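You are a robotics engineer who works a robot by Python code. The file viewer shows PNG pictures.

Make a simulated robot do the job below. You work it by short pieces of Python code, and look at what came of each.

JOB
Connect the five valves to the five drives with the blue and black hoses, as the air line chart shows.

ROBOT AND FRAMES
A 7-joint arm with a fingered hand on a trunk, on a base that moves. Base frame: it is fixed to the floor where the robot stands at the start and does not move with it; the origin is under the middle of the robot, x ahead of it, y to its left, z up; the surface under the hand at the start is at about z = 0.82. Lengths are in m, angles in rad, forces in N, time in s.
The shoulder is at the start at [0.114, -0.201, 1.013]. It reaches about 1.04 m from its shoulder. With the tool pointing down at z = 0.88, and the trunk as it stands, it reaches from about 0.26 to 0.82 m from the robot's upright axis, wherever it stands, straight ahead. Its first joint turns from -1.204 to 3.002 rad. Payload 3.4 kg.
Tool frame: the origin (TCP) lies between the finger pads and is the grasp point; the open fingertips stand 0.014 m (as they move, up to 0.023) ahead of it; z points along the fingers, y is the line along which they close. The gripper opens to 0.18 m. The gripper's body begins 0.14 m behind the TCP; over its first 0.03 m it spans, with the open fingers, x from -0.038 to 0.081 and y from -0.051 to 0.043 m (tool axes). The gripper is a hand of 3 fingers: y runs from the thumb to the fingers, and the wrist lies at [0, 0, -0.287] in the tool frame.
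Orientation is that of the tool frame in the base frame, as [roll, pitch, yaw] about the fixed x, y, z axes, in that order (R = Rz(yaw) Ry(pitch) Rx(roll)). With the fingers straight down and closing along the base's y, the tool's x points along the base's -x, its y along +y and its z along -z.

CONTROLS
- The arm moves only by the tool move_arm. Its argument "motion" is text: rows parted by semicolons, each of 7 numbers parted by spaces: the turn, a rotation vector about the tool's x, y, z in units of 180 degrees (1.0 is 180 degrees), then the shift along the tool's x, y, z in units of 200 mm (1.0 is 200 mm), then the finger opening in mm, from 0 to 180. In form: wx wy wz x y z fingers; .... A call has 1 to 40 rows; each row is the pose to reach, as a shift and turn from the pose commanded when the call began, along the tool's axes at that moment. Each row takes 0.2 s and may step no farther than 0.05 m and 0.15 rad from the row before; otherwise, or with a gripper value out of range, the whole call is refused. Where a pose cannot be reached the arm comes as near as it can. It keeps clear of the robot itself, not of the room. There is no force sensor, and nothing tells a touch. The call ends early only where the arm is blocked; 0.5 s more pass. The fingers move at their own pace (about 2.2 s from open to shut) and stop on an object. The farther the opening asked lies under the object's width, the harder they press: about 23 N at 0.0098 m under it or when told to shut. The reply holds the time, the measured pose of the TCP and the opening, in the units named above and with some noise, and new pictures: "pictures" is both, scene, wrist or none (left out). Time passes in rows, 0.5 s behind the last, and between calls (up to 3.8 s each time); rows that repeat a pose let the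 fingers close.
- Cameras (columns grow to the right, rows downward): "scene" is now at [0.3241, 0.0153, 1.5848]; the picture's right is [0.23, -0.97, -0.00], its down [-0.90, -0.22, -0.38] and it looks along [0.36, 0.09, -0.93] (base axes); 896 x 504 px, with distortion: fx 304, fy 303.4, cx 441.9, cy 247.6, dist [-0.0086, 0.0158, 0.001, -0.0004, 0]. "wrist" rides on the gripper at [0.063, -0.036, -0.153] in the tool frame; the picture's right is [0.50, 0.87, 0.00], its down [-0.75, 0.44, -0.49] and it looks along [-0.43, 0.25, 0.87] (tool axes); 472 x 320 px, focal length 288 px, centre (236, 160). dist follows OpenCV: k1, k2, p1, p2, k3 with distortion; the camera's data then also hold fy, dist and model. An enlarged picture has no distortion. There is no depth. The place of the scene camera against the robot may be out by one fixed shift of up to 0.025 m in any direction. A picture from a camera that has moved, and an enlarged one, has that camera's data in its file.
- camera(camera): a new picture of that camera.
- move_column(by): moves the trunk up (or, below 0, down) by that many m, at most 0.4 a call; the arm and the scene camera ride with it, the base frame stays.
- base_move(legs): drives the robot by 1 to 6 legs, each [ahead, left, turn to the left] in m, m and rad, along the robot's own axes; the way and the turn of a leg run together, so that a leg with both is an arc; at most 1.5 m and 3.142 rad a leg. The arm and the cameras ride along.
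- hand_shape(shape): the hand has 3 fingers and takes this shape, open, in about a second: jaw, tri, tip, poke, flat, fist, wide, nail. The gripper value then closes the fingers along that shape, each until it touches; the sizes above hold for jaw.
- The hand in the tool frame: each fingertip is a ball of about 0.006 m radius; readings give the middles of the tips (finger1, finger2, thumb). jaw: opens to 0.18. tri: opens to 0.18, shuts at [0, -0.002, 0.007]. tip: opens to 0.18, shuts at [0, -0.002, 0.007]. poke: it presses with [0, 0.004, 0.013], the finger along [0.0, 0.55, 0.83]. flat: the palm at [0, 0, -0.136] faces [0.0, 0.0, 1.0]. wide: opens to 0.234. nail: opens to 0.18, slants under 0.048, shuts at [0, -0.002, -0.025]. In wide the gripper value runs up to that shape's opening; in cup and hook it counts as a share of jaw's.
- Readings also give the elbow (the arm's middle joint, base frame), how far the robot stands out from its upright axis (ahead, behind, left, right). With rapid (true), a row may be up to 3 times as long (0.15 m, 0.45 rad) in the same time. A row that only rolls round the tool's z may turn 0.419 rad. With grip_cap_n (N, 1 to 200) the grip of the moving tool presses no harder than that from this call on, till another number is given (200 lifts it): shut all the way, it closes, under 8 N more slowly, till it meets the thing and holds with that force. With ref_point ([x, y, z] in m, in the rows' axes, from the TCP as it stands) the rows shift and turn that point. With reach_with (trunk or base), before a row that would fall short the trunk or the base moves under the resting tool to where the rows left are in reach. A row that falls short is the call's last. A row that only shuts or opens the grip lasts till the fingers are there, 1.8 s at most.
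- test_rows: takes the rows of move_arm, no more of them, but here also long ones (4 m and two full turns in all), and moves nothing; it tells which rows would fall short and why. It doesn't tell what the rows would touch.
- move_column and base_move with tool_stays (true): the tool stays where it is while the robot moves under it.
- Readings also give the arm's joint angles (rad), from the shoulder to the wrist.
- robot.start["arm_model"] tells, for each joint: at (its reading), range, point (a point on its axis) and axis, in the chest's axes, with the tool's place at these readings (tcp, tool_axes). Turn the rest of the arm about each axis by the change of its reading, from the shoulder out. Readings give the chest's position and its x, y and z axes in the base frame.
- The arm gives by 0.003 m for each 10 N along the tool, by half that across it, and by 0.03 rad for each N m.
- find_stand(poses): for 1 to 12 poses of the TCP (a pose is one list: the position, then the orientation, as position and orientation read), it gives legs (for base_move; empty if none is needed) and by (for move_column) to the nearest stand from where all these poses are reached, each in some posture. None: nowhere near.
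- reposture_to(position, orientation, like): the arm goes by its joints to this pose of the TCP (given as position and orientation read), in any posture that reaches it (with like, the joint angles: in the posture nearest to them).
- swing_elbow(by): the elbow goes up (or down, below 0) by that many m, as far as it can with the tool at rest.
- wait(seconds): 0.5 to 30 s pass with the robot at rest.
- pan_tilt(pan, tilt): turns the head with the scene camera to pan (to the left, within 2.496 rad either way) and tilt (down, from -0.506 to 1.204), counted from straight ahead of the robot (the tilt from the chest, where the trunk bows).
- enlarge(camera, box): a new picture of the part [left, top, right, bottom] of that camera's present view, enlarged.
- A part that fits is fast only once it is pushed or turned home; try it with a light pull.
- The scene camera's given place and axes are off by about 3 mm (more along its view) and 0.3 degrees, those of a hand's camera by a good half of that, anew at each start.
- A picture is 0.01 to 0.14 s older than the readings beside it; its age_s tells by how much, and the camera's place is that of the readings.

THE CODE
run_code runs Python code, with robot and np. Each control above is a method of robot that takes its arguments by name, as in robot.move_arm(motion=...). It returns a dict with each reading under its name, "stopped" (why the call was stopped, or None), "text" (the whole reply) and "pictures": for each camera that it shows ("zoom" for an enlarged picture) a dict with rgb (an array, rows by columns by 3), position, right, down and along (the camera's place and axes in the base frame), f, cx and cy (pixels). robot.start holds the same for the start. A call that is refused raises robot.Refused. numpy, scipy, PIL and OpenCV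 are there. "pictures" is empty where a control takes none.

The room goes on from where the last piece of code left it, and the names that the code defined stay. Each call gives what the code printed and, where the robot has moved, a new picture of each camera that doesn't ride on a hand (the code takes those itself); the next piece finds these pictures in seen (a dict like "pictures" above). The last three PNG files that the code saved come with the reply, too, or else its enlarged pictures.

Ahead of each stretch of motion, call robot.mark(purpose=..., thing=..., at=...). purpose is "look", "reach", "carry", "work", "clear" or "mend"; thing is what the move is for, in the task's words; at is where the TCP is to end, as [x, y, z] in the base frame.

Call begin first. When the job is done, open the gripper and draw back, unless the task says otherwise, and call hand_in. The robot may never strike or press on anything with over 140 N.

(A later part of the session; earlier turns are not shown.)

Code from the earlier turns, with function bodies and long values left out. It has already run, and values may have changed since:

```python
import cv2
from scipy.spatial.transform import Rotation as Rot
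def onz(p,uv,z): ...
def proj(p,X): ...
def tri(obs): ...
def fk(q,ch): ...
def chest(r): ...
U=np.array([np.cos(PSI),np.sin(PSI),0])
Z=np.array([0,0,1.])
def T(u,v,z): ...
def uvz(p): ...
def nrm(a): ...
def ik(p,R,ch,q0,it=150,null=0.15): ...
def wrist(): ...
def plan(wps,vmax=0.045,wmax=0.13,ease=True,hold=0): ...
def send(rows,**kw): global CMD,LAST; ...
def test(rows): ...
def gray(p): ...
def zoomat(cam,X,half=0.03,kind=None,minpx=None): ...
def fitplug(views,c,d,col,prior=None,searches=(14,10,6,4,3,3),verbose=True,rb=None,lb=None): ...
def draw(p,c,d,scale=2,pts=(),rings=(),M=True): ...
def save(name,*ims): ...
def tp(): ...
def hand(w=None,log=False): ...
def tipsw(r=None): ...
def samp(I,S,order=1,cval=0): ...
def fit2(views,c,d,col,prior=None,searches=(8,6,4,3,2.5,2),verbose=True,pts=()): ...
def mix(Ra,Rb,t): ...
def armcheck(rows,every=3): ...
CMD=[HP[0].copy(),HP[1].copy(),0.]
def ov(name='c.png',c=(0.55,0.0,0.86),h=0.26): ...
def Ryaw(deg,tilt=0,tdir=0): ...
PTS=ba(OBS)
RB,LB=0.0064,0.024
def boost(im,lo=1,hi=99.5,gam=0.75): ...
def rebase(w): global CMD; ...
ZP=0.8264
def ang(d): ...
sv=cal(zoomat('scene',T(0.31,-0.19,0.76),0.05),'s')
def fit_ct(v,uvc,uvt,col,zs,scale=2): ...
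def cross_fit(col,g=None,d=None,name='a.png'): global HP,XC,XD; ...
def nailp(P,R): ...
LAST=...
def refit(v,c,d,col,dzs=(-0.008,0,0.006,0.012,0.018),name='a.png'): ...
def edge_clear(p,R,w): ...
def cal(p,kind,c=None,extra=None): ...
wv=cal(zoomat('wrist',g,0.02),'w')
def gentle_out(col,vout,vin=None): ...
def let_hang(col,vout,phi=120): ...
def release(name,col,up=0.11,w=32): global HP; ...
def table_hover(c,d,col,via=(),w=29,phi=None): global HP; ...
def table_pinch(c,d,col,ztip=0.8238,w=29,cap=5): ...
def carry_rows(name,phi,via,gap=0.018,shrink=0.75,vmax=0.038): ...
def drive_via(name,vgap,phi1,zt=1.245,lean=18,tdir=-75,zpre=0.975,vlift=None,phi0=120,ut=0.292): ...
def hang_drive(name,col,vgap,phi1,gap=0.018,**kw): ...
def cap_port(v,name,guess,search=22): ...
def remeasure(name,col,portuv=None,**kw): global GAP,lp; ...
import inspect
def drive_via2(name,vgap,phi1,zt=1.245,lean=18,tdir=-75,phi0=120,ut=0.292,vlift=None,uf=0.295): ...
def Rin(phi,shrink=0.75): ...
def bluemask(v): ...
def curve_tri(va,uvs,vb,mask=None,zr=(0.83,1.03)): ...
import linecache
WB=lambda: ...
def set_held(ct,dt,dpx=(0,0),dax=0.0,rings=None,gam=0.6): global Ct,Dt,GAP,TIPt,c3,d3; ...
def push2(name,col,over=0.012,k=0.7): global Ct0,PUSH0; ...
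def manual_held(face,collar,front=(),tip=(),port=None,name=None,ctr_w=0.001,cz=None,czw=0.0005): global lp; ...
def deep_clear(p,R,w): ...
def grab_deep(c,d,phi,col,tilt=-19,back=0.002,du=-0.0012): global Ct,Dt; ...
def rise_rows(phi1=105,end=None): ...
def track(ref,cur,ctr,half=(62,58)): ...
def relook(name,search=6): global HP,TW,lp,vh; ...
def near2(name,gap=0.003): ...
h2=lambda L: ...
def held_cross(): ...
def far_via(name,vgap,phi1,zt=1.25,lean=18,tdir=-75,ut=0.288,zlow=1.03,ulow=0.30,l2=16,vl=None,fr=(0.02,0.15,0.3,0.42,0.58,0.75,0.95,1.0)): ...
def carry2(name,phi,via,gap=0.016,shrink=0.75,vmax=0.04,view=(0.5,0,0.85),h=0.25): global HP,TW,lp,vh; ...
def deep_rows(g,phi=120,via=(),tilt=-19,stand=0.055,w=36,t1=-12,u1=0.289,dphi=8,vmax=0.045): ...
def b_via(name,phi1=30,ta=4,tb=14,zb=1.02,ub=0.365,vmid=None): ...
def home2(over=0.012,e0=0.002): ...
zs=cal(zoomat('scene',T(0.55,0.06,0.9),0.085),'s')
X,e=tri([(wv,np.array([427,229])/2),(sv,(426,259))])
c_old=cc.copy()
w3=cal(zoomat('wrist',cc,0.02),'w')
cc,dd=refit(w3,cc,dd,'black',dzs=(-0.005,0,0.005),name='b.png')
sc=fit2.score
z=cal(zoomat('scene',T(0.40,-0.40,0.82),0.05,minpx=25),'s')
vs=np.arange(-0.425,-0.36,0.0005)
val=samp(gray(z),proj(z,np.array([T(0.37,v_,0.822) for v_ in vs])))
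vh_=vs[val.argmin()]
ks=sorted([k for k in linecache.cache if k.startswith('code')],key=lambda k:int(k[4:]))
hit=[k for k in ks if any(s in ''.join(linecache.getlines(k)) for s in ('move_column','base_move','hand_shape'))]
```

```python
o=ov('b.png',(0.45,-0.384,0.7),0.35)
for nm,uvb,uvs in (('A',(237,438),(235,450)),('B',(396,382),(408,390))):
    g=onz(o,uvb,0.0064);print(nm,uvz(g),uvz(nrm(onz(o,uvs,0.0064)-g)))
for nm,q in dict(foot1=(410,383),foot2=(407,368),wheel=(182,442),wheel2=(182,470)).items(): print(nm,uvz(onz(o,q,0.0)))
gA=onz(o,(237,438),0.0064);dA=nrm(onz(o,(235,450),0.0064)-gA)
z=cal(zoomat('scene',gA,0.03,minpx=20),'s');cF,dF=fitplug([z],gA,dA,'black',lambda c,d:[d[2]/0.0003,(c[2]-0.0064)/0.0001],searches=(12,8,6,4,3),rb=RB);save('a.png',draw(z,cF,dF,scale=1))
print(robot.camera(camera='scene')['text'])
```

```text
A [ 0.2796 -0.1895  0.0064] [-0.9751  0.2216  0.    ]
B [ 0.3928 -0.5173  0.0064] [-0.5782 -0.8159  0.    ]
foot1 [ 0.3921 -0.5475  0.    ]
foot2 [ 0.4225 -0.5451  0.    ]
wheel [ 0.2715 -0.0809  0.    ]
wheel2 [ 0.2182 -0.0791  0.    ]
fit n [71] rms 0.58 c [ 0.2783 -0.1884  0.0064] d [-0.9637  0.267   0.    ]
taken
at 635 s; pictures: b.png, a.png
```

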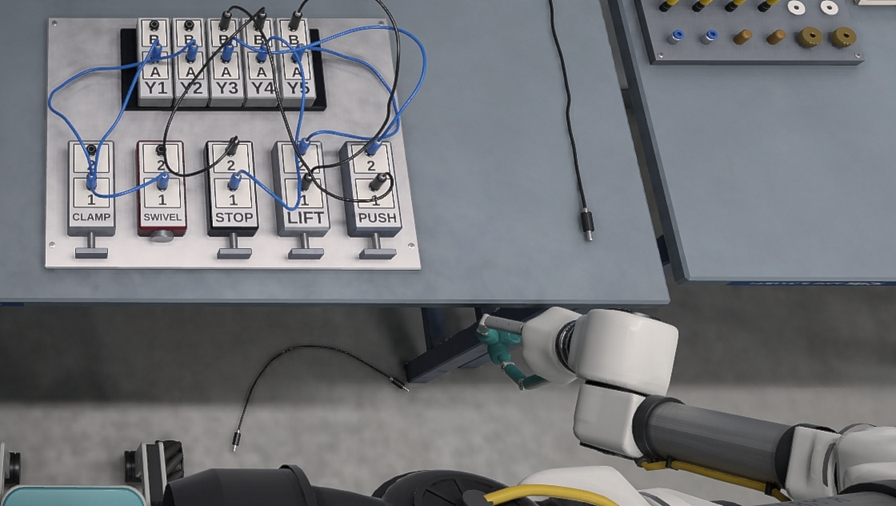

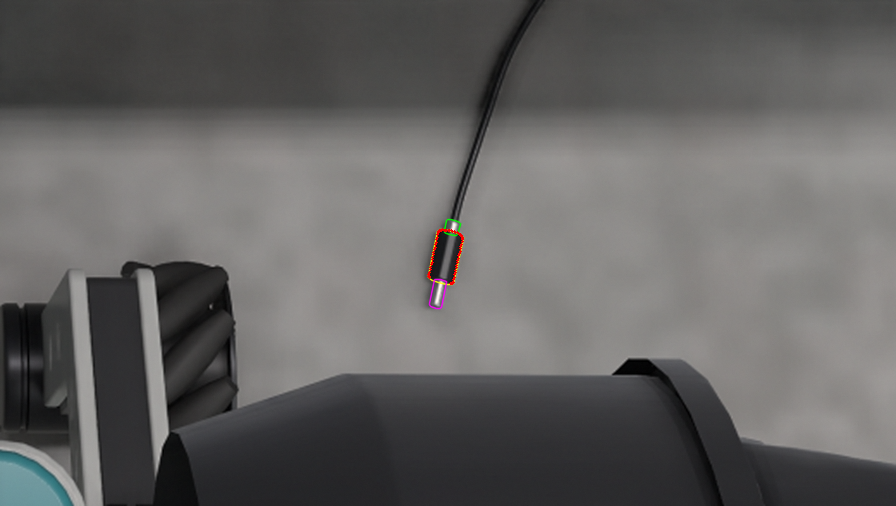

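```python
def pl(p,R): return [float(x) for x in p]+[float(x) for x in Rot.from_matrix(R).as_euler('xyz')]
phiF=ang(-dF)+90;RF=Ryaw(phiF);print(phiF)
r_=robot.find_stand(poses=[pl(cF+0.02*Z,RF),pl(cF+0.12*Z,RF)]);print(r_['text'])
print(LAST['text'])
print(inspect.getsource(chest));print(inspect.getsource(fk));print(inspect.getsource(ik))
o_=ov('c.png',(0.6,-0.384,0.82),0.3);print('far plug before slide',uvz(onz(o_,(476,163),ZP)))
```

```text
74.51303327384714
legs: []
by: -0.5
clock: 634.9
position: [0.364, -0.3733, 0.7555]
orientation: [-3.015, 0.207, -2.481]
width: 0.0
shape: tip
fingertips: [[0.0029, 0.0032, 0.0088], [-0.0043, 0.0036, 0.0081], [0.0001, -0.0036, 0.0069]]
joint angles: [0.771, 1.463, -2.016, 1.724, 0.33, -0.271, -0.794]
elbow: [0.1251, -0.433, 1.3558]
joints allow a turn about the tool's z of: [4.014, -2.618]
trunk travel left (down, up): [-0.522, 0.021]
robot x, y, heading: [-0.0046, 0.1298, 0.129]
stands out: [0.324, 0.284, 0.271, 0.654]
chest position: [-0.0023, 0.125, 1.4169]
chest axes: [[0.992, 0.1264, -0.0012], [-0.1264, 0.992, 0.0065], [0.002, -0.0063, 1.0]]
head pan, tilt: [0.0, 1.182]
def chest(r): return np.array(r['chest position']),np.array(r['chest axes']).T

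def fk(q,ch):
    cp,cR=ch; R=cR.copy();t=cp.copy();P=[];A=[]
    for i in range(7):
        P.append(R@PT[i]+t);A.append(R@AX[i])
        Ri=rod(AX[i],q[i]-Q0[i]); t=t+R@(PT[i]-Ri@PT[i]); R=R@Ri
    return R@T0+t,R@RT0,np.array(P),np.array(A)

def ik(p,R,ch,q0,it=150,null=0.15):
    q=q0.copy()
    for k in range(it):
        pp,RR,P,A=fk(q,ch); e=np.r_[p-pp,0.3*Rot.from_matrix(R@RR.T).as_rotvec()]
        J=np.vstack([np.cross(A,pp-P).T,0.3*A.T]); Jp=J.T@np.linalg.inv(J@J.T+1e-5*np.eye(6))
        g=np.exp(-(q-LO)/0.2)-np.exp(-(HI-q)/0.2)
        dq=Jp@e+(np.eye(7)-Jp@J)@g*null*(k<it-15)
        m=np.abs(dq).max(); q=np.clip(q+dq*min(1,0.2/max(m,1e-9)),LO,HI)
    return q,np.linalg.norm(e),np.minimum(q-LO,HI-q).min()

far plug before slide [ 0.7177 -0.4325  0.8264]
at 635 s; pictures: scene, c.png
```

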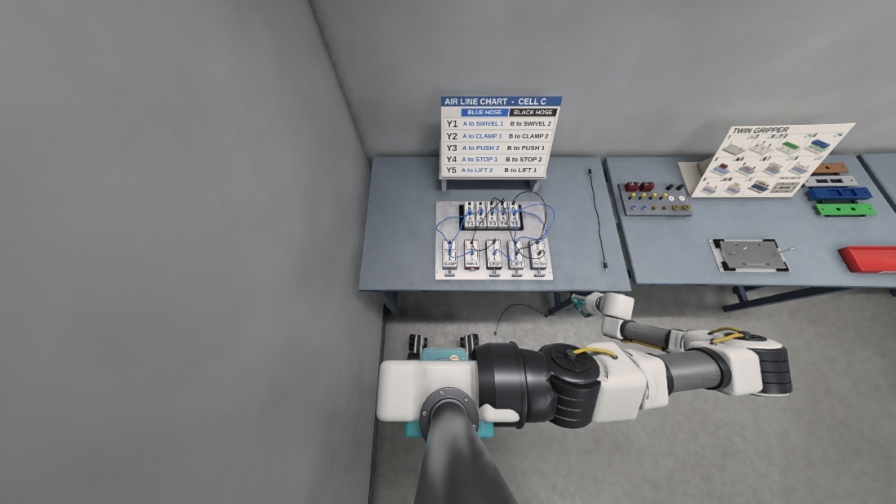

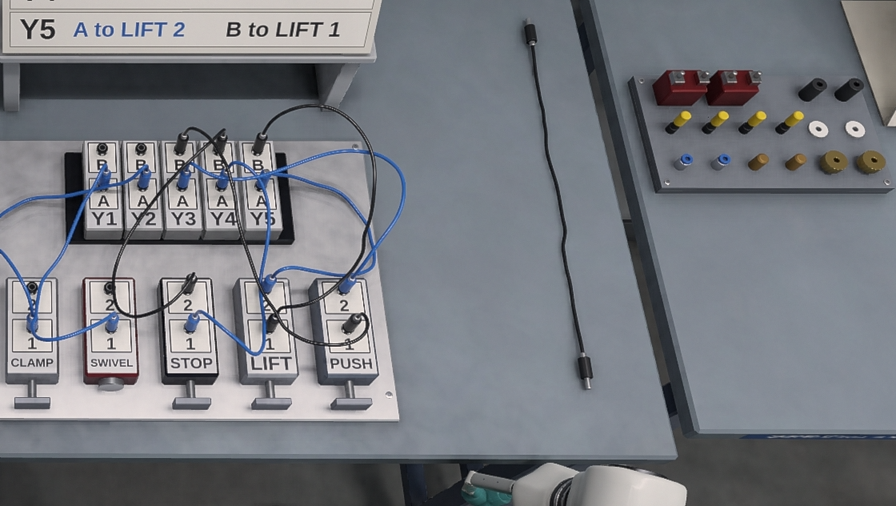

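```python
rows=plan([(T(0.27,-0.385,0.745),Ryaw(112,-15),20),(T(0.215,-0.26,0.64),Ryaw(85,-9),30)],vmax=0.042);t=test(rows);armcheck(rows,2)
if 'every row' in t:
    robot.mark(purpose='mend',thing='black hose that fell on the floor',at=[float(x) for x in cF])
    send(rows);q=np.array(LAST['joint angles']);P=fk(q,chest(LAST));print(np.round([uvz(x) for x in P[2]],3),np.round(uvz(P[3][5]),2))
    o=ov('b.png',(0.25,-0.25,0.8),0.3)
```

```text
8 rows: every row is in reach
fingertips at the last pose, as now bent (base frame): [[0.241, -0.23, 0.634], [0.249, -0.23, 0.635], [0.244, -0.236, 0.636]]
   0 tcp [ 0.3  -0.41  0.75] wrist [ 0.23 -0.41  1.03] elbow [ 0.07 -0.46  1.35] [ 0.7  1.5 -1.9  1.7  0.2 -0.3 -0.6] 0.0 0.62
   2 tcp [ 0.25 -0.36  0.73] wrist [ 0.18 -0.36  1.01] elbow [ 0.06 -0.45  1.34] [ 0.4  1.5 -1.8  1.8 -0.2 -0.3 -0.1] 0.0 0.75
   4 tcp [ 0.22 -0.31  0.69] wrist [ 0.17 -0.31  0.98] elbow [ 0.06 -0.44  1.3 ] [ 0.3  1.3 -1.8  1.8 -0.1 -0.4  0.1] 0.0 0.75
   6 tcp [ 0.21 -0.27  0.65] wrist [ 0.17 -0.27  0.93] elbow [ 0.07 -0.42  1.25] [ 0.3  1.2 -1.7  1.7 -0.1 -0.5  0.2] 0.0 0.82
   7 tcp [ 0.22 -0.26  0.64] wrist [ 0.17 -0.26  0.92] elbow [ 0.08 -0.42  1.24] [ 0.3  1.2 -1.7  1.7 -0.1 -0.5  0.2] 0.0 0.84
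t 637.0 uvz [ 0.2142 -0.2589  0.6425] err mm [-0.9  1.   2.5] rot [-0.007 -0.004  0.005] w 0.028 q [0.347, 1.169, -1.836, 1.693, -0.113, -0.532, 0.291] tips [[0.0184, 0.0097, 0.0079], [-0.0178, 0.0099, 0.0066], [-0.0001, -0.021, 0.0081]]
[[ 0.029 -0.002  1.414]
 [ 0.03  -0.077  1.414]
 [ 0.046 -0.183  1.371]
 [ 0.085 -0.417  1.241]
 [ 0.094 -0.389  1.127]
 [ 0.168 -0.257  0.927]
 [ 0.177 -0.257  0.873]] [0.97 0.21 0.16]
at 637 s; pictures: scene, b.png
```

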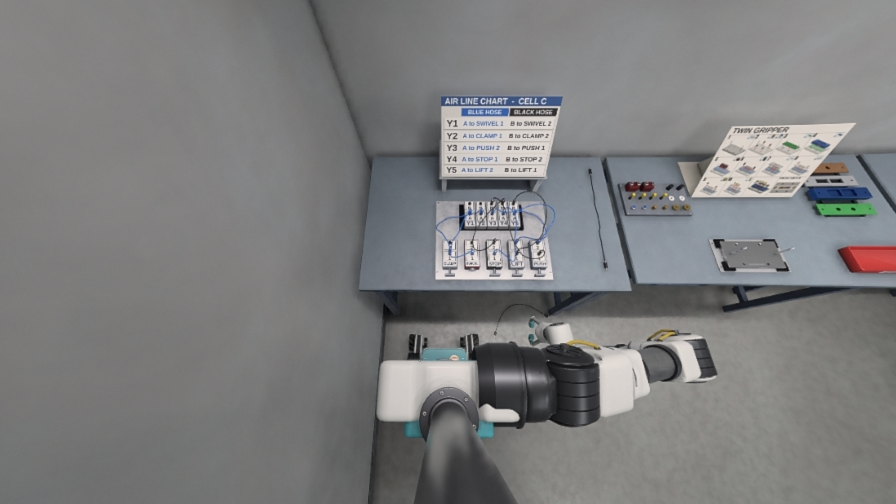

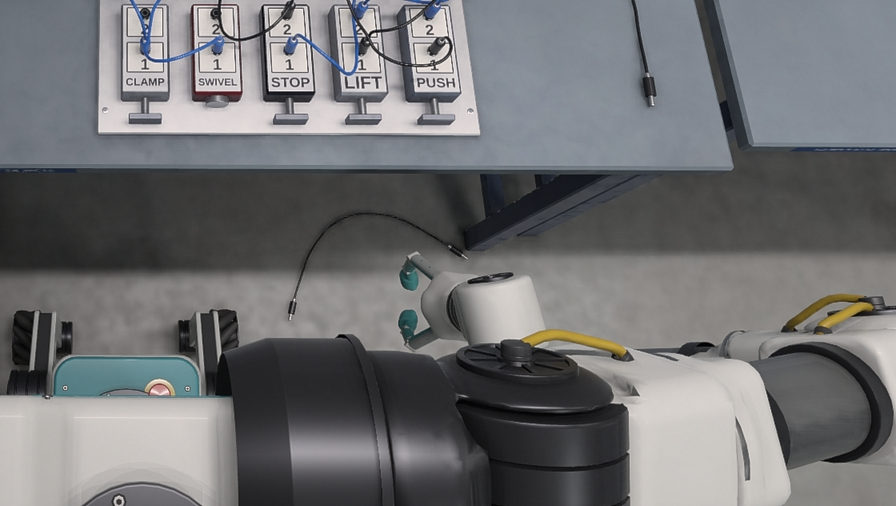

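```python
r=robot.move_column(by=-0.4);print(r['stopped'],uvz(r['position']))
if not r['stopped']:
    r=robot.move_column(by=-0.10);print(r['stopped'],uvz(r['position']))
    r=robot.hand_shape(shape='nail');LAST=r;print(r['text']);rebase(r['width']*1e3)
    w_=cal(wrist(),'w');z=cal(zoomat('wrist',cF,0.04),'w');save('a.png',draw(w_,cF,dF,M=False),draw(z,cF,dF,M=False))
```

```text
None [ 0.213  -0.2591  0.244 ]
None [ 0.2134 -0.2599  0.1436]
clock: 645.3
position: [0.2425, -0.2325, 0.1434]
orientation: [3.127, 0.155, -3.109]
width: 0.1799
shape: nail
fingertips: [[0.0831, 0.0481, 0.0081], [-0.0827, 0.0476, 0.0077], [-0.0002, -0.0959, 0.0079]]
joint angles: [-0.23, 1.084, -0.768, 1.735, -0.394, -0.489, 0.093]
elbow: [0.1104, -0.3874, 0.7468]
trunk travel left (down, up): [-0.022, 0.521]
robot x, y, heading: [-0.0046, 0.1299, 0.129]
stands out: [0.538, 0.283, 0.271, 0.617]
chest position: [0.1523, 0.148, 0.9145]
chest axes: [[0.8474, 0.1108, -0.5192], [-0.1264, 0.992, 0.0055], [0.5156, 0.061, 0.8546]]
head pan, tilt: [0.0, 1.182]
at 645 s; pictures: scene, a.png
```

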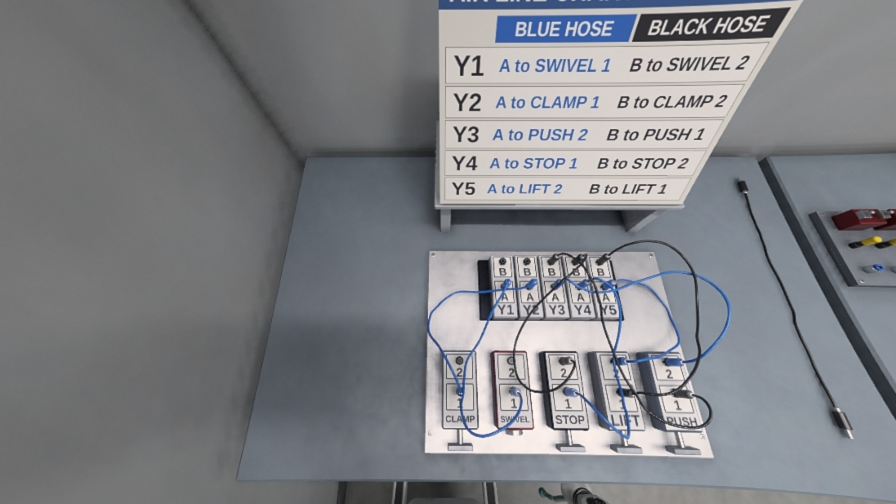

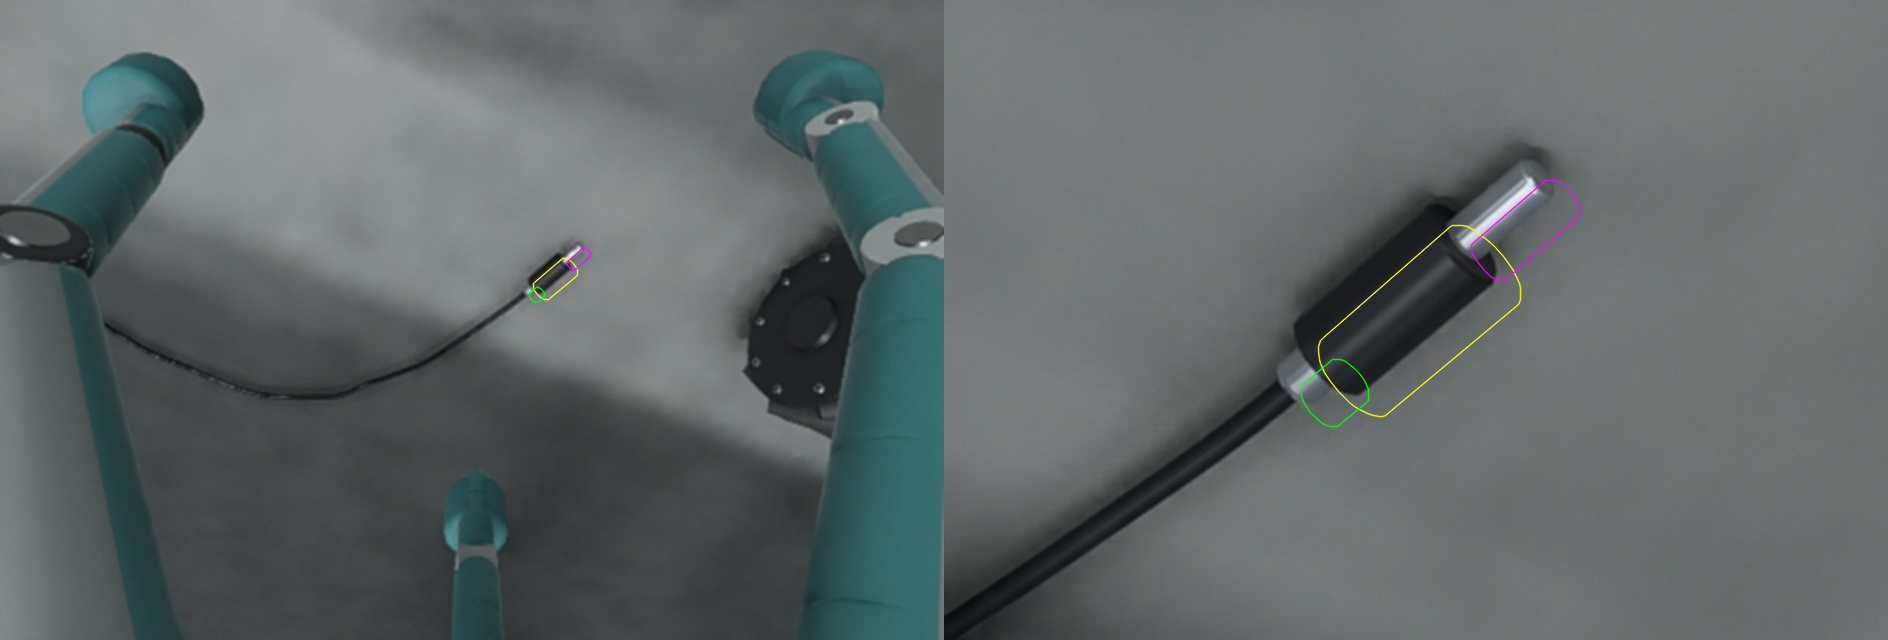

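```python
ZLOW=cal(zoomat('scene',T(0.55,0.06,0.9),0.09),'s');print(uvz(ZLOW['position']));save('b.png',ZLOW['rgb'])
print({k:np.round(proj(ZLOW,PTS[k])) for k in ('W2','C2','Y1B','Y2B')})
def floor_fit(g,d,col='black'):
    z=cal(zoomat('wrist',g,0.03),'w');c,d=fitplug([z],g,d,col,lambda c,d:[d[2]/0.0003,(c[2]-0.0064)/0.0001],searches=(14,10,6,4,3),rb=RB);save('a.png',draw(z,c,d,pts=tipsw()));return c,nrm(d*[1,1,0])
cf,df=floor_fit(onz(z,((1395-944)/2,298/2),0.0064),dF)
```

```text
[0.5094 0.138  1.4178]
{'W2': array([533., 316.]), 'C2': array([296., 315.]), 'Y1B': array([ 493., -138.]), 'Y2B': array([ 604., -138.])}
fit n [137] rms 1.05 c [ 0.2776 -0.1923  0.0054] d [-0.962   0.2729  0.    ]
at 645 s; pictures: b.png, a.png
```

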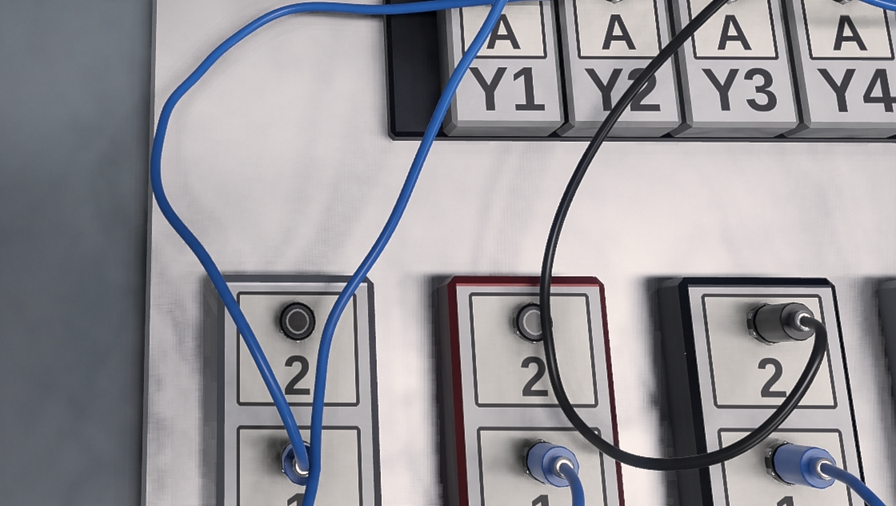

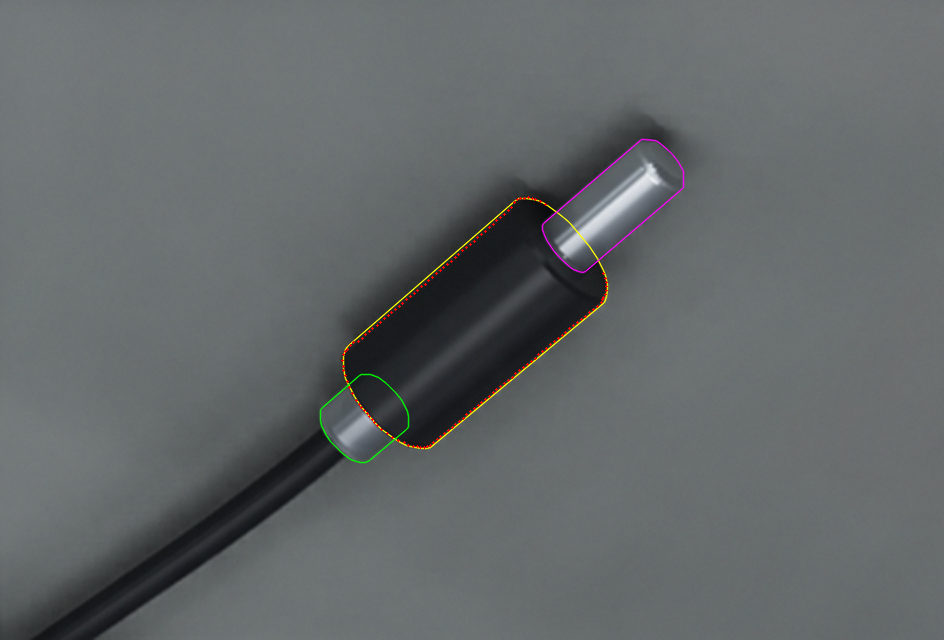

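```python
bm=(zs['rgb'].astype(float).max(2)<55)
print('black loop');_=curve_tri(ZLOW,[(820,340),(790,405),(730,452),(665,464),(600,445),(562,400),(547,350),(546,290),(556,225),(585,160),(630,95)],zs,mask=bm,zr=(0.89,1.02))
print('W1 hose');_=curve_tri(ZLOW,[(313,470),(319,400),(326,345),(345,297),(385,235),(420,160)],zs,zr=(0.865,1.0))
print('C1 hose');_=curve_tri(ZLOW,[(290,425),(262,365),(240,320),(205,255),(160,190)],zs,zr=(0.865,1.0))
R=Ryaw(ang(-df)+90)
rows=plan([(T(0.25,-0.225,0.125),mix(CMD[1],R,0.6),95),(cf+0.075*Z,R,40),(cf+0.025*Z,R,24)],vmax=0.016,hold=1);t=test(rows);armcheck(rows,3)
if 'every row' in t: r=send(rows);tp();cf,df=floor_fit(cf,df)
```

```text
black loop
(820, 340) [(np.float64(0.522), np.float64(-0.065), np.float64(0.909)), (np.float64(0.521), np.float64(-0.059), np.float64(0.922)), (np.float64(0.519), np.float64(-0.024), np.float64(1.011))]
(790, 405) [(np.float64(0.501), np.float64(-0.058), np.float64(0.89)), (np.float64(0.501), np.float64(-0.054), np.float64(0.901)), (np.float64(0.501), np.float64(-0.047), np.float64(0.92)), (np.float64(0.501), np.float64(-0.045), np.float64(0.926)), (np.float64(0.502), np.float64(-0.033), np.float64(0.958))]
(730, 452) [(np.float64(0.487), np.float64(-0.025), np.float64(0.922))]
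(665, 464) [(np.float64(0.482), np.float64(-0.009), np.float64(0.904)), (np.float64(0.486), np.float64(0.01), np.float64(0.971))]
(600, 445) [(np.float64(0.487), np.float64(0.01), np.float64(0.893)), (np.float64(0.491), np.float64(0.033), np.float64(0.988))]
(562, 400) [(np.float64(0.502), np.float64(0.027), np.float64(0.916)), (np.float64(0.502), np.float64(0.033), np.float64(0.946)), (np.float64(0.503), np.float64(0.036), np.float64(0.958))]
(547, 350) [(np.float64(0.518), np.float64(0.027), np.float64(0.898)), (np.float64(0.517), np.float64(0.03), np.float64(0.911)), (np.float64(0.517), np.float64(0.032), np.float64(0.925)), (np.float64(0.516), np.float64(0.052), np.float64(1.015))]
(546, 290) [(np.float64(0.538), np.float64(0.024), np.float64(0.89)), (np.float64(0.533), np.float64(0.044), np.float64(0.981))]
(556, 225) [(np.float64(0.556), np.float64(0.028), np.float64(0.932)), (np.float64(0.549), np.float64(0.046), np.float64(1.013))]
(585, 160) [(np.float64(0.584), np.float64(0.006), np.float64(0.891)), (np.float64(0.581), np.float64(0.012), np.float64(0.914))]
(630, 95) [(np.float64(0.608), np.float64(-0.012), np.float64(0.894)), (np.float64(0.606), np.float64(-0.01), np.float64(0.902)), (np.float64(0.59), np.float64(0.015), np.float64(0.989))]
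W1 hose
(313, 470) [(np.float64(0.479), np.float64(0.11), np.float64(0.909))]
(319, 400) [(np.float64(0.501), np.float64(0.107), np.float64(0.91))]
(326, 345) [(np.float64(0.518), np.float64(0.104), np.float64(0.902))]
(345, 297) [(np.float64(0.534), np.float64(0.097), np.float64(0.897))]
(385, 235) [(np.float64(0.556), np.float64(0.082), np.float64(0.898))]
(420, 160) [(np.float64(0.581), np.float64(0.07), np.float64(0.91))]
C1 hose
(290, 425) [(np.float64(0.492), np.float64(0.115), np.float64(0.867)), (np.float64(0.494), np.float64(0.118), np.float64(0.923))]
(262, 365) [(np.float64(0.512), np.float64(0.127), np.float64(0.935))]
(240, 320) [(np.float64(0.525), np.float64(0.134), np.float64(0.932))]
(205, 255) [(np.float64(0.546), np.float64(0.146), np.float64(0.923))]
(160, 190) [(np.float64(0.57), np.float64(0.163), np.float64(0.901)), (np.float64(0.563), np.float64(0.16), np.float64(0.961))]
13 rows: every row is in reach
fingertips at the last pose, as now bent (base frame): [[0.225, -0.098, 0.022], [0.389, -0.125, 0.022], [0.284, -0.254, 0.023]]
   0 tcp [ 0.22 -0.25  0.14] wrist [ 0.18 -0.25  0.43] elbow [ 0.07 -0.4   0.74] [-0.2  1.1 -0.8  1.7 -0.3 -0.5  0.1] 0.0 0.77
   3 tcp [ 0.25 -0.22  0.12] wrist [ 0.23 -0.22  0.41] elbow [ 0.1  -0.39  0.7 ] [ 0.1  1.  -1.   1.8 -0.  -0.7 -0.1] 0.0 0.73
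   6 tcp [ 0.27 -0.2   0.09] wrist [ 0.27 -0.2   0.38] elbow [ 0.12 -0.36  0.66] [ 0.2  0.9 -1.   1.7  0.1 -0.7 -0.2] 0.0 0.8
   9 tcp [ 0.28 -0.19  0.05] wrist [ 0.28 -0.19  0.33] elbow [ 0.12 -0.34  0.63] [ 0.3  0.8 -1.   1.5  0.2 -0.7 -0.2] 0.0 0.98
   12 tcp [ 0.28 -0.19  0.03] wrist [ 0.28 -0.19  0.32] elbow [ 0.12 -0.33  0.62] [ 0.3  0.8 -1.1  1.5  0.2 -0.6 -0.2] 0.0 1.06
t 648.5 uvz [ 0.2778 -0.1924  0.0307] err mm [ 0.2 -0.2  0.3] rot [-0.003 -0.005 -0.   ] w 0.0236 q [0.25, 0.789, -1.021, 1.47, 0.161, -0.656, -0.225] tips [[0.0158, 0.0096, -0.0255], [-0.0164, 0.0088, -0.0251], [-0.0006, -0.0186, -0.0239]]
   tips uvz [[265.9, -180.7, 55.8], [296.6, -190.3, 55.6], [273.9, -212.4, 54.4]]
fit n [139] rms 0.82 c [ 0.2788 -0.1926  0.0042] d [-0.9619  0.2736  0.    ]
at 649 s; pictures: scene, a.png
```

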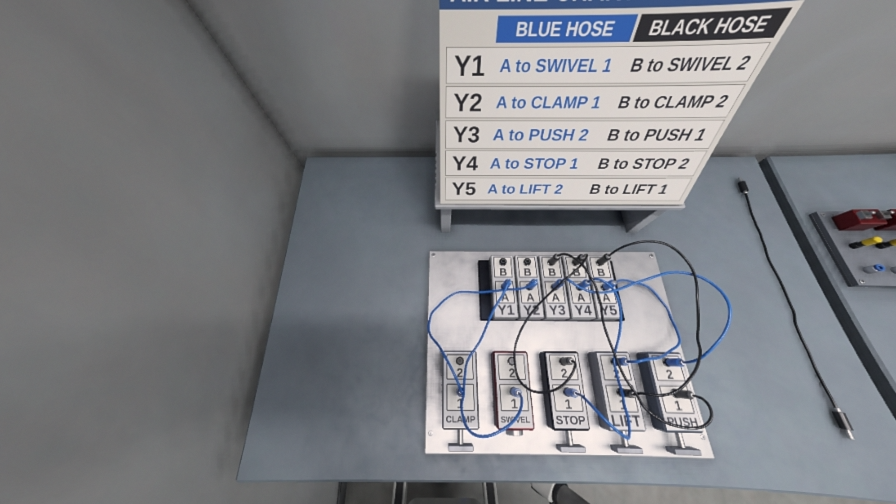

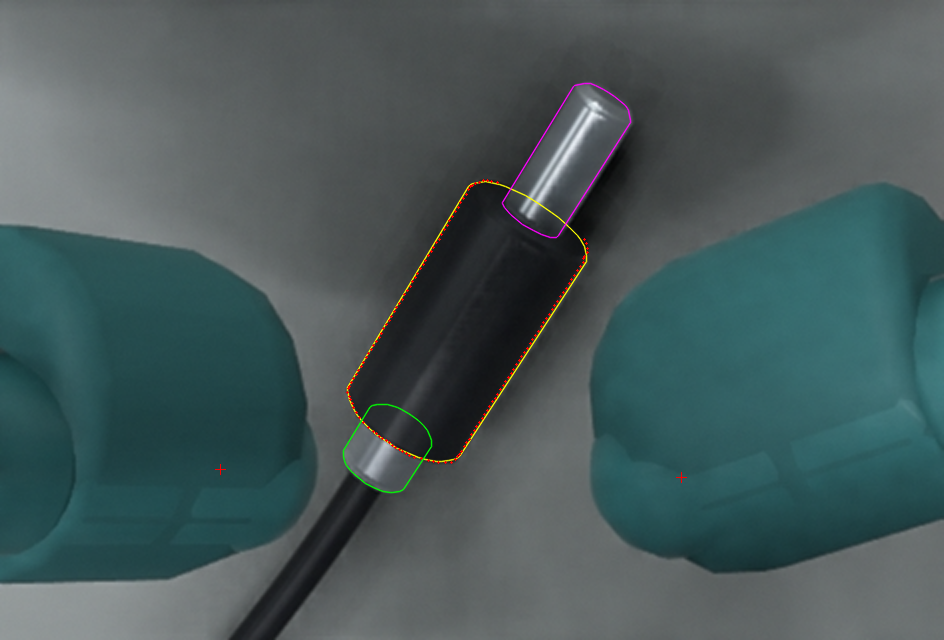

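```python
w_=cal(wrist(),'w');k=(0.0060-w_['position'][2])/(cf[2]-w_['position'][2]);cf=w_['position']+k*(cf-w_['position']);print(uvz(cf))
H=hand();bias=H[0]-CMD[0];print(np.round(uvz(bias)*1e3,1))
R=Ryaw(ang(-df)+90);p=np.array([cf[0],cf[1],0.003])-R@np.array([0,-0.0035,-0.025])-bias*[1,1,0.3]
rows=plan([(p+0.004*Z,R,24)],vmax=0.02)+[(p,R,24),(p,R,24)]
if 'every row' in test(rows):
    send(rows);tp()
    send([(p,R,0),(p,R,0)],grip_cap_n=5);tp()
    send([(p+h*Z,R,0) for h in (0.006,0.014,0.022,0.032)]);tp()
    h=zoomat('wrist',tipsw().mean(0),0.03);save('a.png',cv2.resize(boost(h['rgb']),None,fx=2,fy=2,interpolation=cv2.INTER_CUBIC))
```

```text
[ 0.2781 -0.1928  0.006 ]
[ 1.  -2.1  0.1]
6 rows: every row is in reach
fingertips at the last pose, as now bent (base frame): [[0.285, -0.143, 0.003], [0.316, -0.148, 0.003], [0.296, -0.173, 0.002]]
t 650.2 uvz [ 0.2773 -0.1898 -0.0191] err mm [-0.5 -2.5  2.9] rot [-0.008 -0.006 -0.002] w 0.025 q [0.311, 0.661, -1.042, 1.232, 0.173, -0.559, -0.274] tips [[0.0158, 0.0096, -0.0255], [-0.0162, 0.0097, -0.0252], [-0.0001, -0.0168, -0.0263]]
   tips uvz [[265.5, -176.9, 5.6], [296.3, -185.5, 5.5], [273.5, -206.6, 6.7]]
t 651.3 uvz [ 0.2778 -0.1916 -0.02  ] err mm [ 0.2 -4.3  2. ] rot [-0.009 -0.004 -0.002] w 0.018 q [0.311, 0.66, -1.044, 1.227, 0.175, -0.555, -0.278] tips [[0.0089, 0.0065, -0.0263], [-0.01, 0.0066, -0.0258], [-0.0004, -0.0151, -0.0263]]
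   tips uvz [[270.4, -183.3, 6.0], [288.6, -188.4, 5.6], [273.4, -206.6, 6.2]]
t 652.7 uvz [ 0.2781 -0.189   0.0106] err mm [ 0.2 -1.7  0.6] rot [-0.004 -0.004  0.001] w 0.0157 q [0.271, 0.733, -1.025, 1.379, 0.162, -0.625, -0.246] tips [[0.009, 0.0064, -0.0252], [-0.0112, 0.0063, -0.0257], [0.0008, -0.0144, -0.0261]]
   tips uvz [[269.9, -179.5, 36.1], [289.3, -185.1, 36.7], [272.1, -201.7, 37.1]]
at 653 s; pictures: scene, a.png
```

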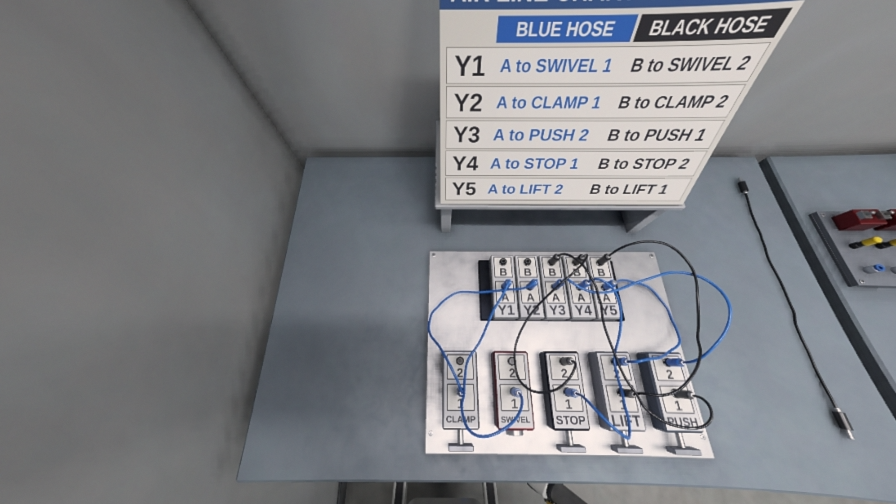

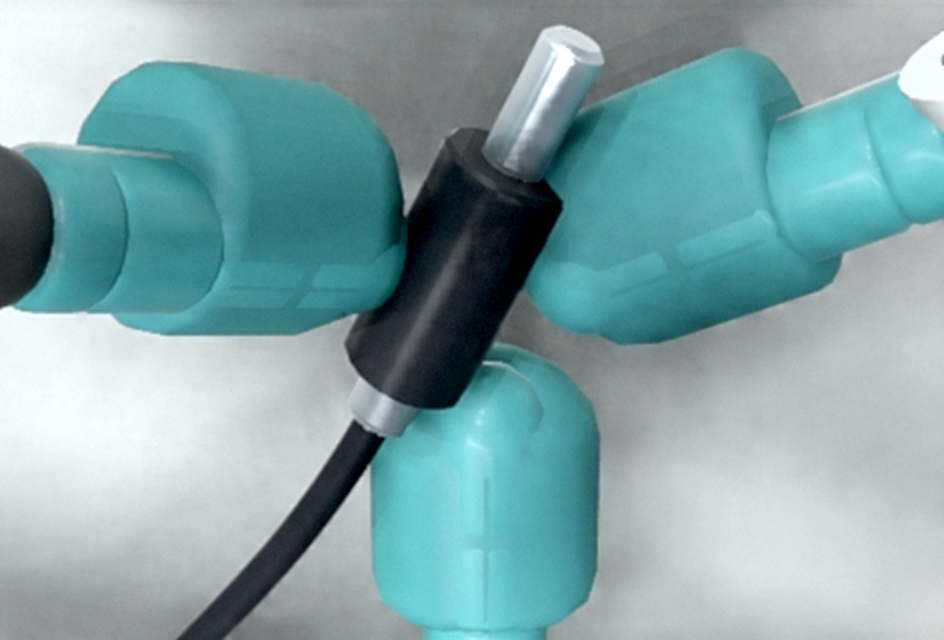

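```python
robot.mark(purpose='mend',thing='black hose back onto the bench',at=[float(x) for x in T(0.735,-0.41,0.83)])
c,d=cross_fit('black');XC0=XC.copy()
rows=plan([(T(0.255,-0.215,0.075),Ryaw(70,-2),0),(T(0.215,-0.27,0.19),Ryaw(55,-5),0)],vmax=0.028)
if 'every row' in test(rows):
    send(rows)
    if np.array(LAST['fingertips'])[:2,1].mean()-LAST['fingertips'][2][1]>0.016:
        r=robot.move_column(by=0.10);print(r['stopped'],r['trunk travel left (down, up)'],uvz(r['position']))
        r=robot.move_column(by=0.40);LAST=r;rebase(0);print(r['stopped'],r['trunk travel left (down, up)'],uvz(r['position']),r['joint angles'],r['fingertips'])
    c,d=cross_fit('black');o=ov('b.png',(0.3,-0.3,0.6),0.35)
```

```text
score 104 c [ 0.2756 -0.1913  0.0316] d [-0.9818  0.1767  0.0694] tool [  0.3  -3.4 -20.7] [ 0.99 -0.1  -0.07]
9 rows: every row is in reach
fingertips at the last pose, as now bent (base frame): [[0.238, -0.233, 0.214], [0.256, -0.243, 0.217], [0.236, -0.256, 0.215]]
t 655.1 uvz [ 0.2149 -0.271   0.1913] err mm [ 0.  -1.   1.3] rot [-0.001 -0.     0.001] w 0.0157 q [-0.429, 1.152, -0.539, 1.939, -0.134, -0.578, 0.374] tips [[0.0104, 0.0056, -0.0249], [-0.0112, 0.0063, -0.0257], [0.0008, -0.0144, -0.0261]]
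None [-0.122, 0.421] [ 0.2141 -0.2699  0.289 ]
None [-0.522, 0.021] [ 0.2139 -0.2718  0.6899] [-0.412, 1.157, -0.789, 1.911, 0.332, -0.745, 0.073] [[0.0116, 0.0056, -0.0248], [-0.0107, 0.0054, -0.0236], [0.0004, -0.0137, -0.0266]]
score 127 c [ 0.2085 -0.2743  0.7135] d [-0.8722  0.489  -0.0096] tool [  2.9  -4.  -23.7] [ 0.99 -0.1  -0.07]
at 665 s; pictures: scene, a.png, b.png
```

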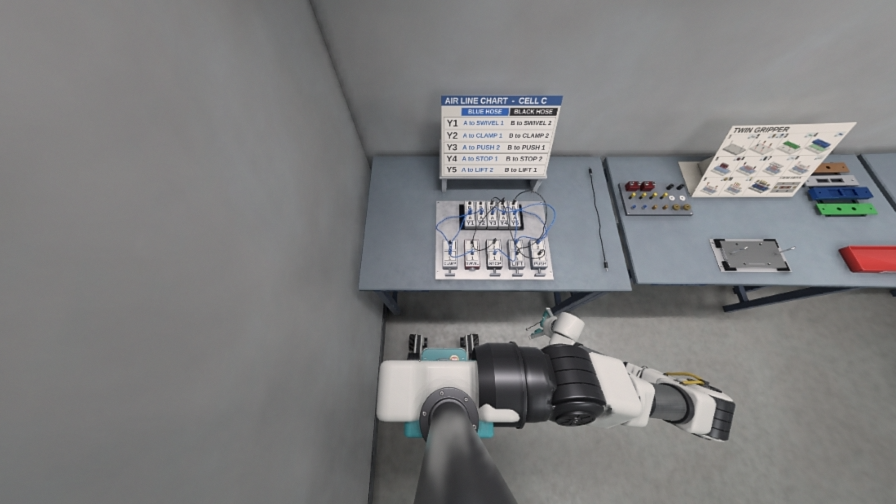

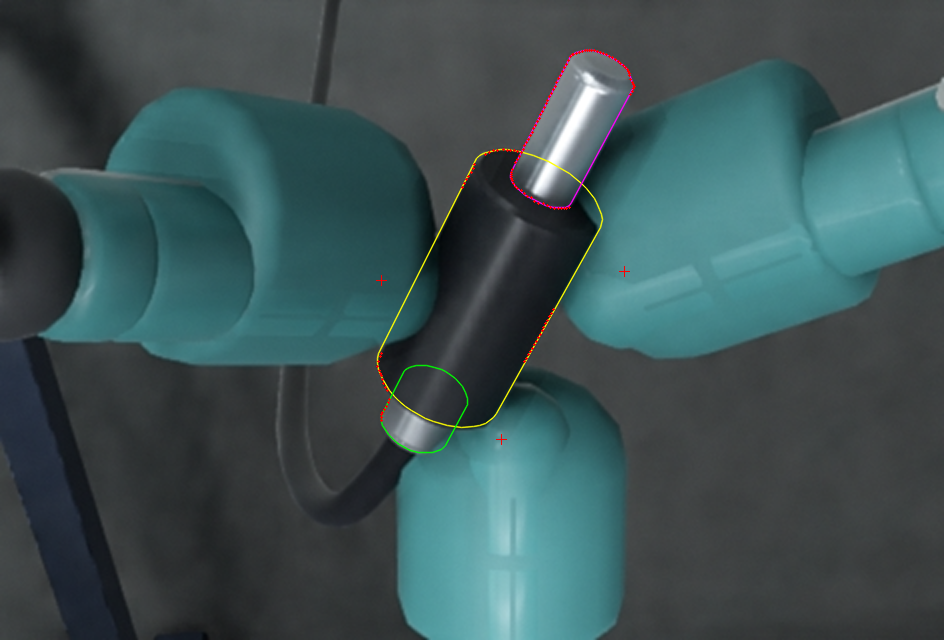

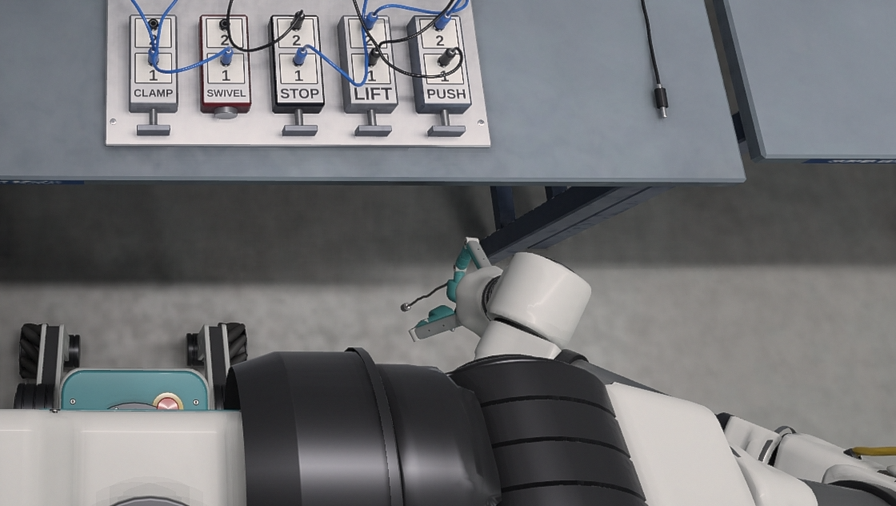

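```python
NT=np.array([0.002,-0.0042,-0.024]);VL=-0.40;R2=Ryaw(-96)
wp=[(T(0.245,-0.33,0.86),Ryaw(18,-2)),(T(0.31,VL,0.965),Ryaw(-30,4)),(T(0.46,VL,0.965),Ryaw(-72,2)),(T(0.66,VL,0.895),R2),(T(0.722,VL,0.846),R2)]
rows=plan([(nailp(P,R),R,0) for P,R in wp],vmax=0.034);rows+=plan.__globals__['plan']([],0) if False else [(nailp(T(0.727,VL,0.837),R2),R2,0),(nailp(T(0.730,VL,0.8315),R2),R2,0)]
t=test(rows);armcheck(rows,4);print([round(edge_clear(x[0]+0.025*Z,x[1],30)*1e3) for x in rows[:14]])
```

```text
30 rows: would fall short: row 25, 26, 27, 28, 29, 30 (row 25: the arm is stretched; short by 0.01 m and 0.017 rad; the last pose is in reach with the trunk moved by -0.25 m; with reach_with the robot looks for a place from which the rows are in reach)
fingertips at the last pose, as now bent (base frame): [[0.78, -0.319, 0.831], [0.759, -0.319, 0.831], [0.769, -0.298, 0.832]]
   0 tcp [ 0.22 -0.28  0.71] wrist [ 0.19 -0.28  0.99] elbow [-0.01 -0.43  1.25] [-0.4  1.2 -0.8  2.   0.4 -0.8  0.1] 0.0 0.56
   4 tcp [ 0.25 -0.32  0.82] wrist [ 0.23 -0.32  1.11] elbow [ 0.05 -0.46  1.39] [-0.5  1.6 -0.7  2.2  0.6 -0.7  0.7] 0.0 0.34
   8 tcp [ 0.27 -0.37  0.9 ] wrist [ 0.28 -0.37  1.19] elbow [ 0.08 -0.45  1.49] [-0.3  1.9 -0.7  2.2  1.1 -0.6  0.9] 0.0 0.3
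   12 tcp [ 0.32 -0.4   0.94] wrist [ 0.34 -0.4   1.23] elbow [ 0.07 -0.45  1.48] [-0.2  1.8 -0.5  2.1  1.4 -0.9  1.1] 0.0 0.43
   16 tcp [ 0.42 -0.4   0.94] wrist [ 0.44 -0.41  1.23] elbow [ 0.07 -0.44  1.28] [ 0.1  1.3 -0.3  1.8  1.2 -1.5  1.5] 0.0 0.52
   20 tcp [ 0.55 -0.4   0.92] wrist [ 0.55 -0.4   1.21] elbow [ 0.19 -0.38  1.23] [ 0.6  1.  -0.6  1.4  1.1 -1.6  1.6] 0.0 0.44
   24 tcp [ 0.67 -0.4   0.87] wrist [ 0.66 -0.4   1.15] elbow [ 0.35 -0.24  1.28] [ 1.2  0.5 -1.5  0.4  1.6 -1.2  1.5] 0.012 0.33
   28 tcp [ 0.72 -0.4   0.81] wrist [ 0.65 -0.37  1.11] elbow [ 0.35 -0.23  1.26] [ 1.1  0.5 -1.5  0.4  1.6 -1.1  1.5] 0.084 0.33
   29 tcp [ 0.73 -0.4   0.81] wrist [ 0.65 -0.37  1.1 ] elbow [ 0.34 -0.23  1.25] [ 1.1  0.5 -1.5  0.4  1.6 -1.1  1.5] 0.089 0.33
[63, 60, 62, 64, 72, 79, 87, 99, 110, 121, 129, 132, 131, 131]
at 666 s; pictures: scene
```

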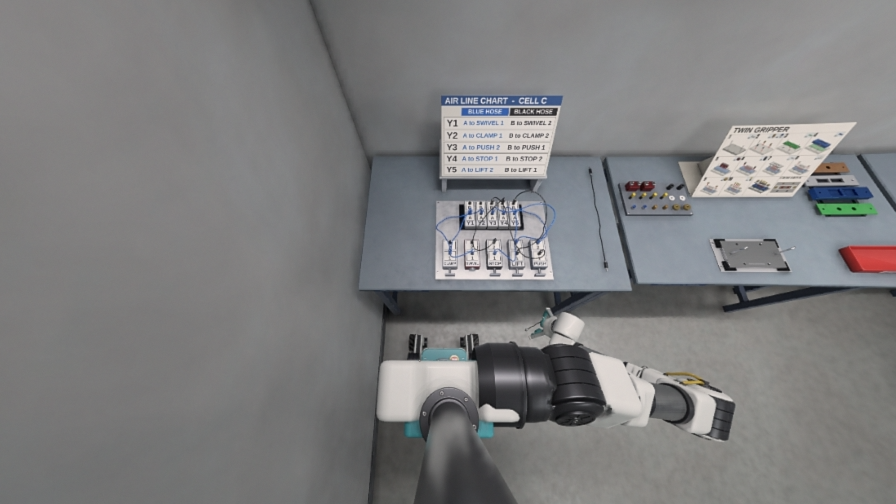

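```python
VL=-0.39;R2=Ryaw(-96,9,155)
wp=[(T(0.245,-0.33,0.86),Ryaw(18,-2)),(T(0.31,VL,0.99),Ryaw(-30,5)),(T(0.44,VL,1.065),Ryaw(-70,4,60)),(T(0.57,VL,1.085),R2)]
rows=plan([(nailp(P,R),R,0) for P,R in wp],vmax=0.034);t=test(rows)
ch=chest(LAST);q=np.array([1.0,0.8,-1.0,1.0,1.3,-1.4,1.6])
for dz in (-0.15,-0.18,-0.2):
    q_,e,m=ik(nailp(T(0.73,VL,0.83),R2),R2,(ch[0]+dz*Z,ch[1]),q,it=80,null=0.02);P=fk(q_,(ch[0]+dz*Z,ch[1]))[2];print(dz,np.round(q_,2),round(e,4),np.round(uvz(P[3]),3),np.linalg.norm(P[5]-P[1]))
if 'every row' in t:
    send(rows);r=robot.move_column(by=-0.19);LAST=r;rebase(0);print(r['stopped'],uvz(r['position']),uvz(r['elbow']),uvz(r['chest position']),r['chest axes'],r['fingertips'])
    rows=plan([(nailp(T(0.68,VL,0.875),R2),R2,0),(nailp(T(0.722,VL,0.846),R2),R2,0),(nailp(T(0.729,VL,0.8335),R2),R2,0)],vmax=0.025)
    t=test(rows)
```

```text
23 rows: every row is in reach
fingertips at the last pose, as now bent (base frame): [[0.62, -0.327, 1.087], [0.599, -0.327, 1.084], [0.61, -0.306, 1.085]]
-0.15 [ 1.18  0.59 -1.1   0.59  1.13 -1.29  1.64] 0.0 [ 0.344 -0.264  1.147] 0.7478047786532831
-0.18 [ 1.19  0.64 -1.09  0.7   1.12 -1.35  1.69] 0.0 [ 0.336 -0.282  1.125] 0.7414837362935515
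-0.2 [ 1.21  0.67 -1.09  0.75  1.12 -1.39  1.71] 0.0 [ 0.333 -0.29   1.112] 0.7379171040388935
t 671.5 uvz [ 0.5713 -0.3938  1.059 ] err mm [ 0.1  1.8 -2.2] rot [0.003 0.002 0.   ] w 0.0153 q [-0.787, 2.264, 0.15, 1.723, 1.902, -0.71, 2.096] tips [[0.011, 0.0049, -0.0256], [-0.0112, 0.0052, -0.0252], [0.0006, -0.0152, -0.0251]]
None [ 0.5705 -0.3933  0.8713] [ 0.2124 -0.3931  1.3493] [0.0279 0.1261 1.2245] [[0.9907, 0.1265, -0.0509], [-0.1264, 0.992, 0.0061], [0.0513, 0.0004, 0.9987]] [[0.0111, 0.0065, -0.0246], [-0.0112, 0.0052, -0.0252], [0.0006, -0.0152, -0.0251]]
9 rows: would fall short: row 7, 8, 9 (row 7: joint 1, 2 at its end (1 is at the shoulder); short by 0.016 m and 0.0 rad; another posture of the arm reaches the last pose; with reach_with the robot looks for a place from which the rows are in reach)
fingertips at the last pose, as now bent (base frame): [[0.779, -0.31, 0.835], [0.757, -0.31, 0.832], [0.768, -0.289, 0.832]]
at 675 s; pictures: scene
```

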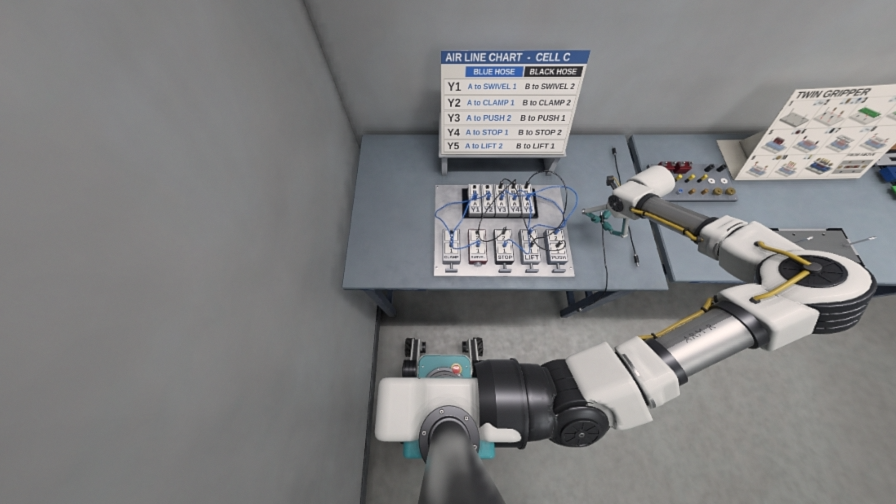

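```python
r=robot.swing_elbow(by=-0.2);LAST=r;rebase(0);print(r['stopped'],uvz(r['position']),uvz(r['elbow']),r['joint angles'],r['fingertips'])
rows=plan([(nailp(T(0.68,VL,0.875),R2),R2,0),(nailp(T(0.722,VL,0.846),R2),R2,0),(nailp(T(0.729,VL,0.8335),R2),R2,0)],vmax=0.025)
t=test(rows)
if 'every row' in t:
    send(rows);tp();c,d=cross_fit('black');o=ov('b.png',(0.5,VL,0.82),0.25)
```

```text
None [ 0.5701 -0.3929  0.871 ] [ 0.1756 -0.4277  1.257 ] [-1.08, 1.855, 0.853, 1.789, 1.489, -1.166, 2.18] [[0.0097, 0.0061, -0.0253], [-0.0112, 0.0052, -0.0252], [0.0002, -0.0145, -0.0257]]
9 rows: would fall short: row 7, 8, 9 (row 7: joint 1, 2 at its end (1 is at the shoulder); short by 0.012 m and 0.0 rad; another posture of the arm reaches the last pose; with reach_with the robot looks for a place from which the rows are in reach)
fingertips at the last pose, as now bent (base frame): [[0.779, -0.31, 0.835], [0.758, -0.31, 0.832], [0.769, -0.29, 0.834]]
at 677 s; pictures: scene
```

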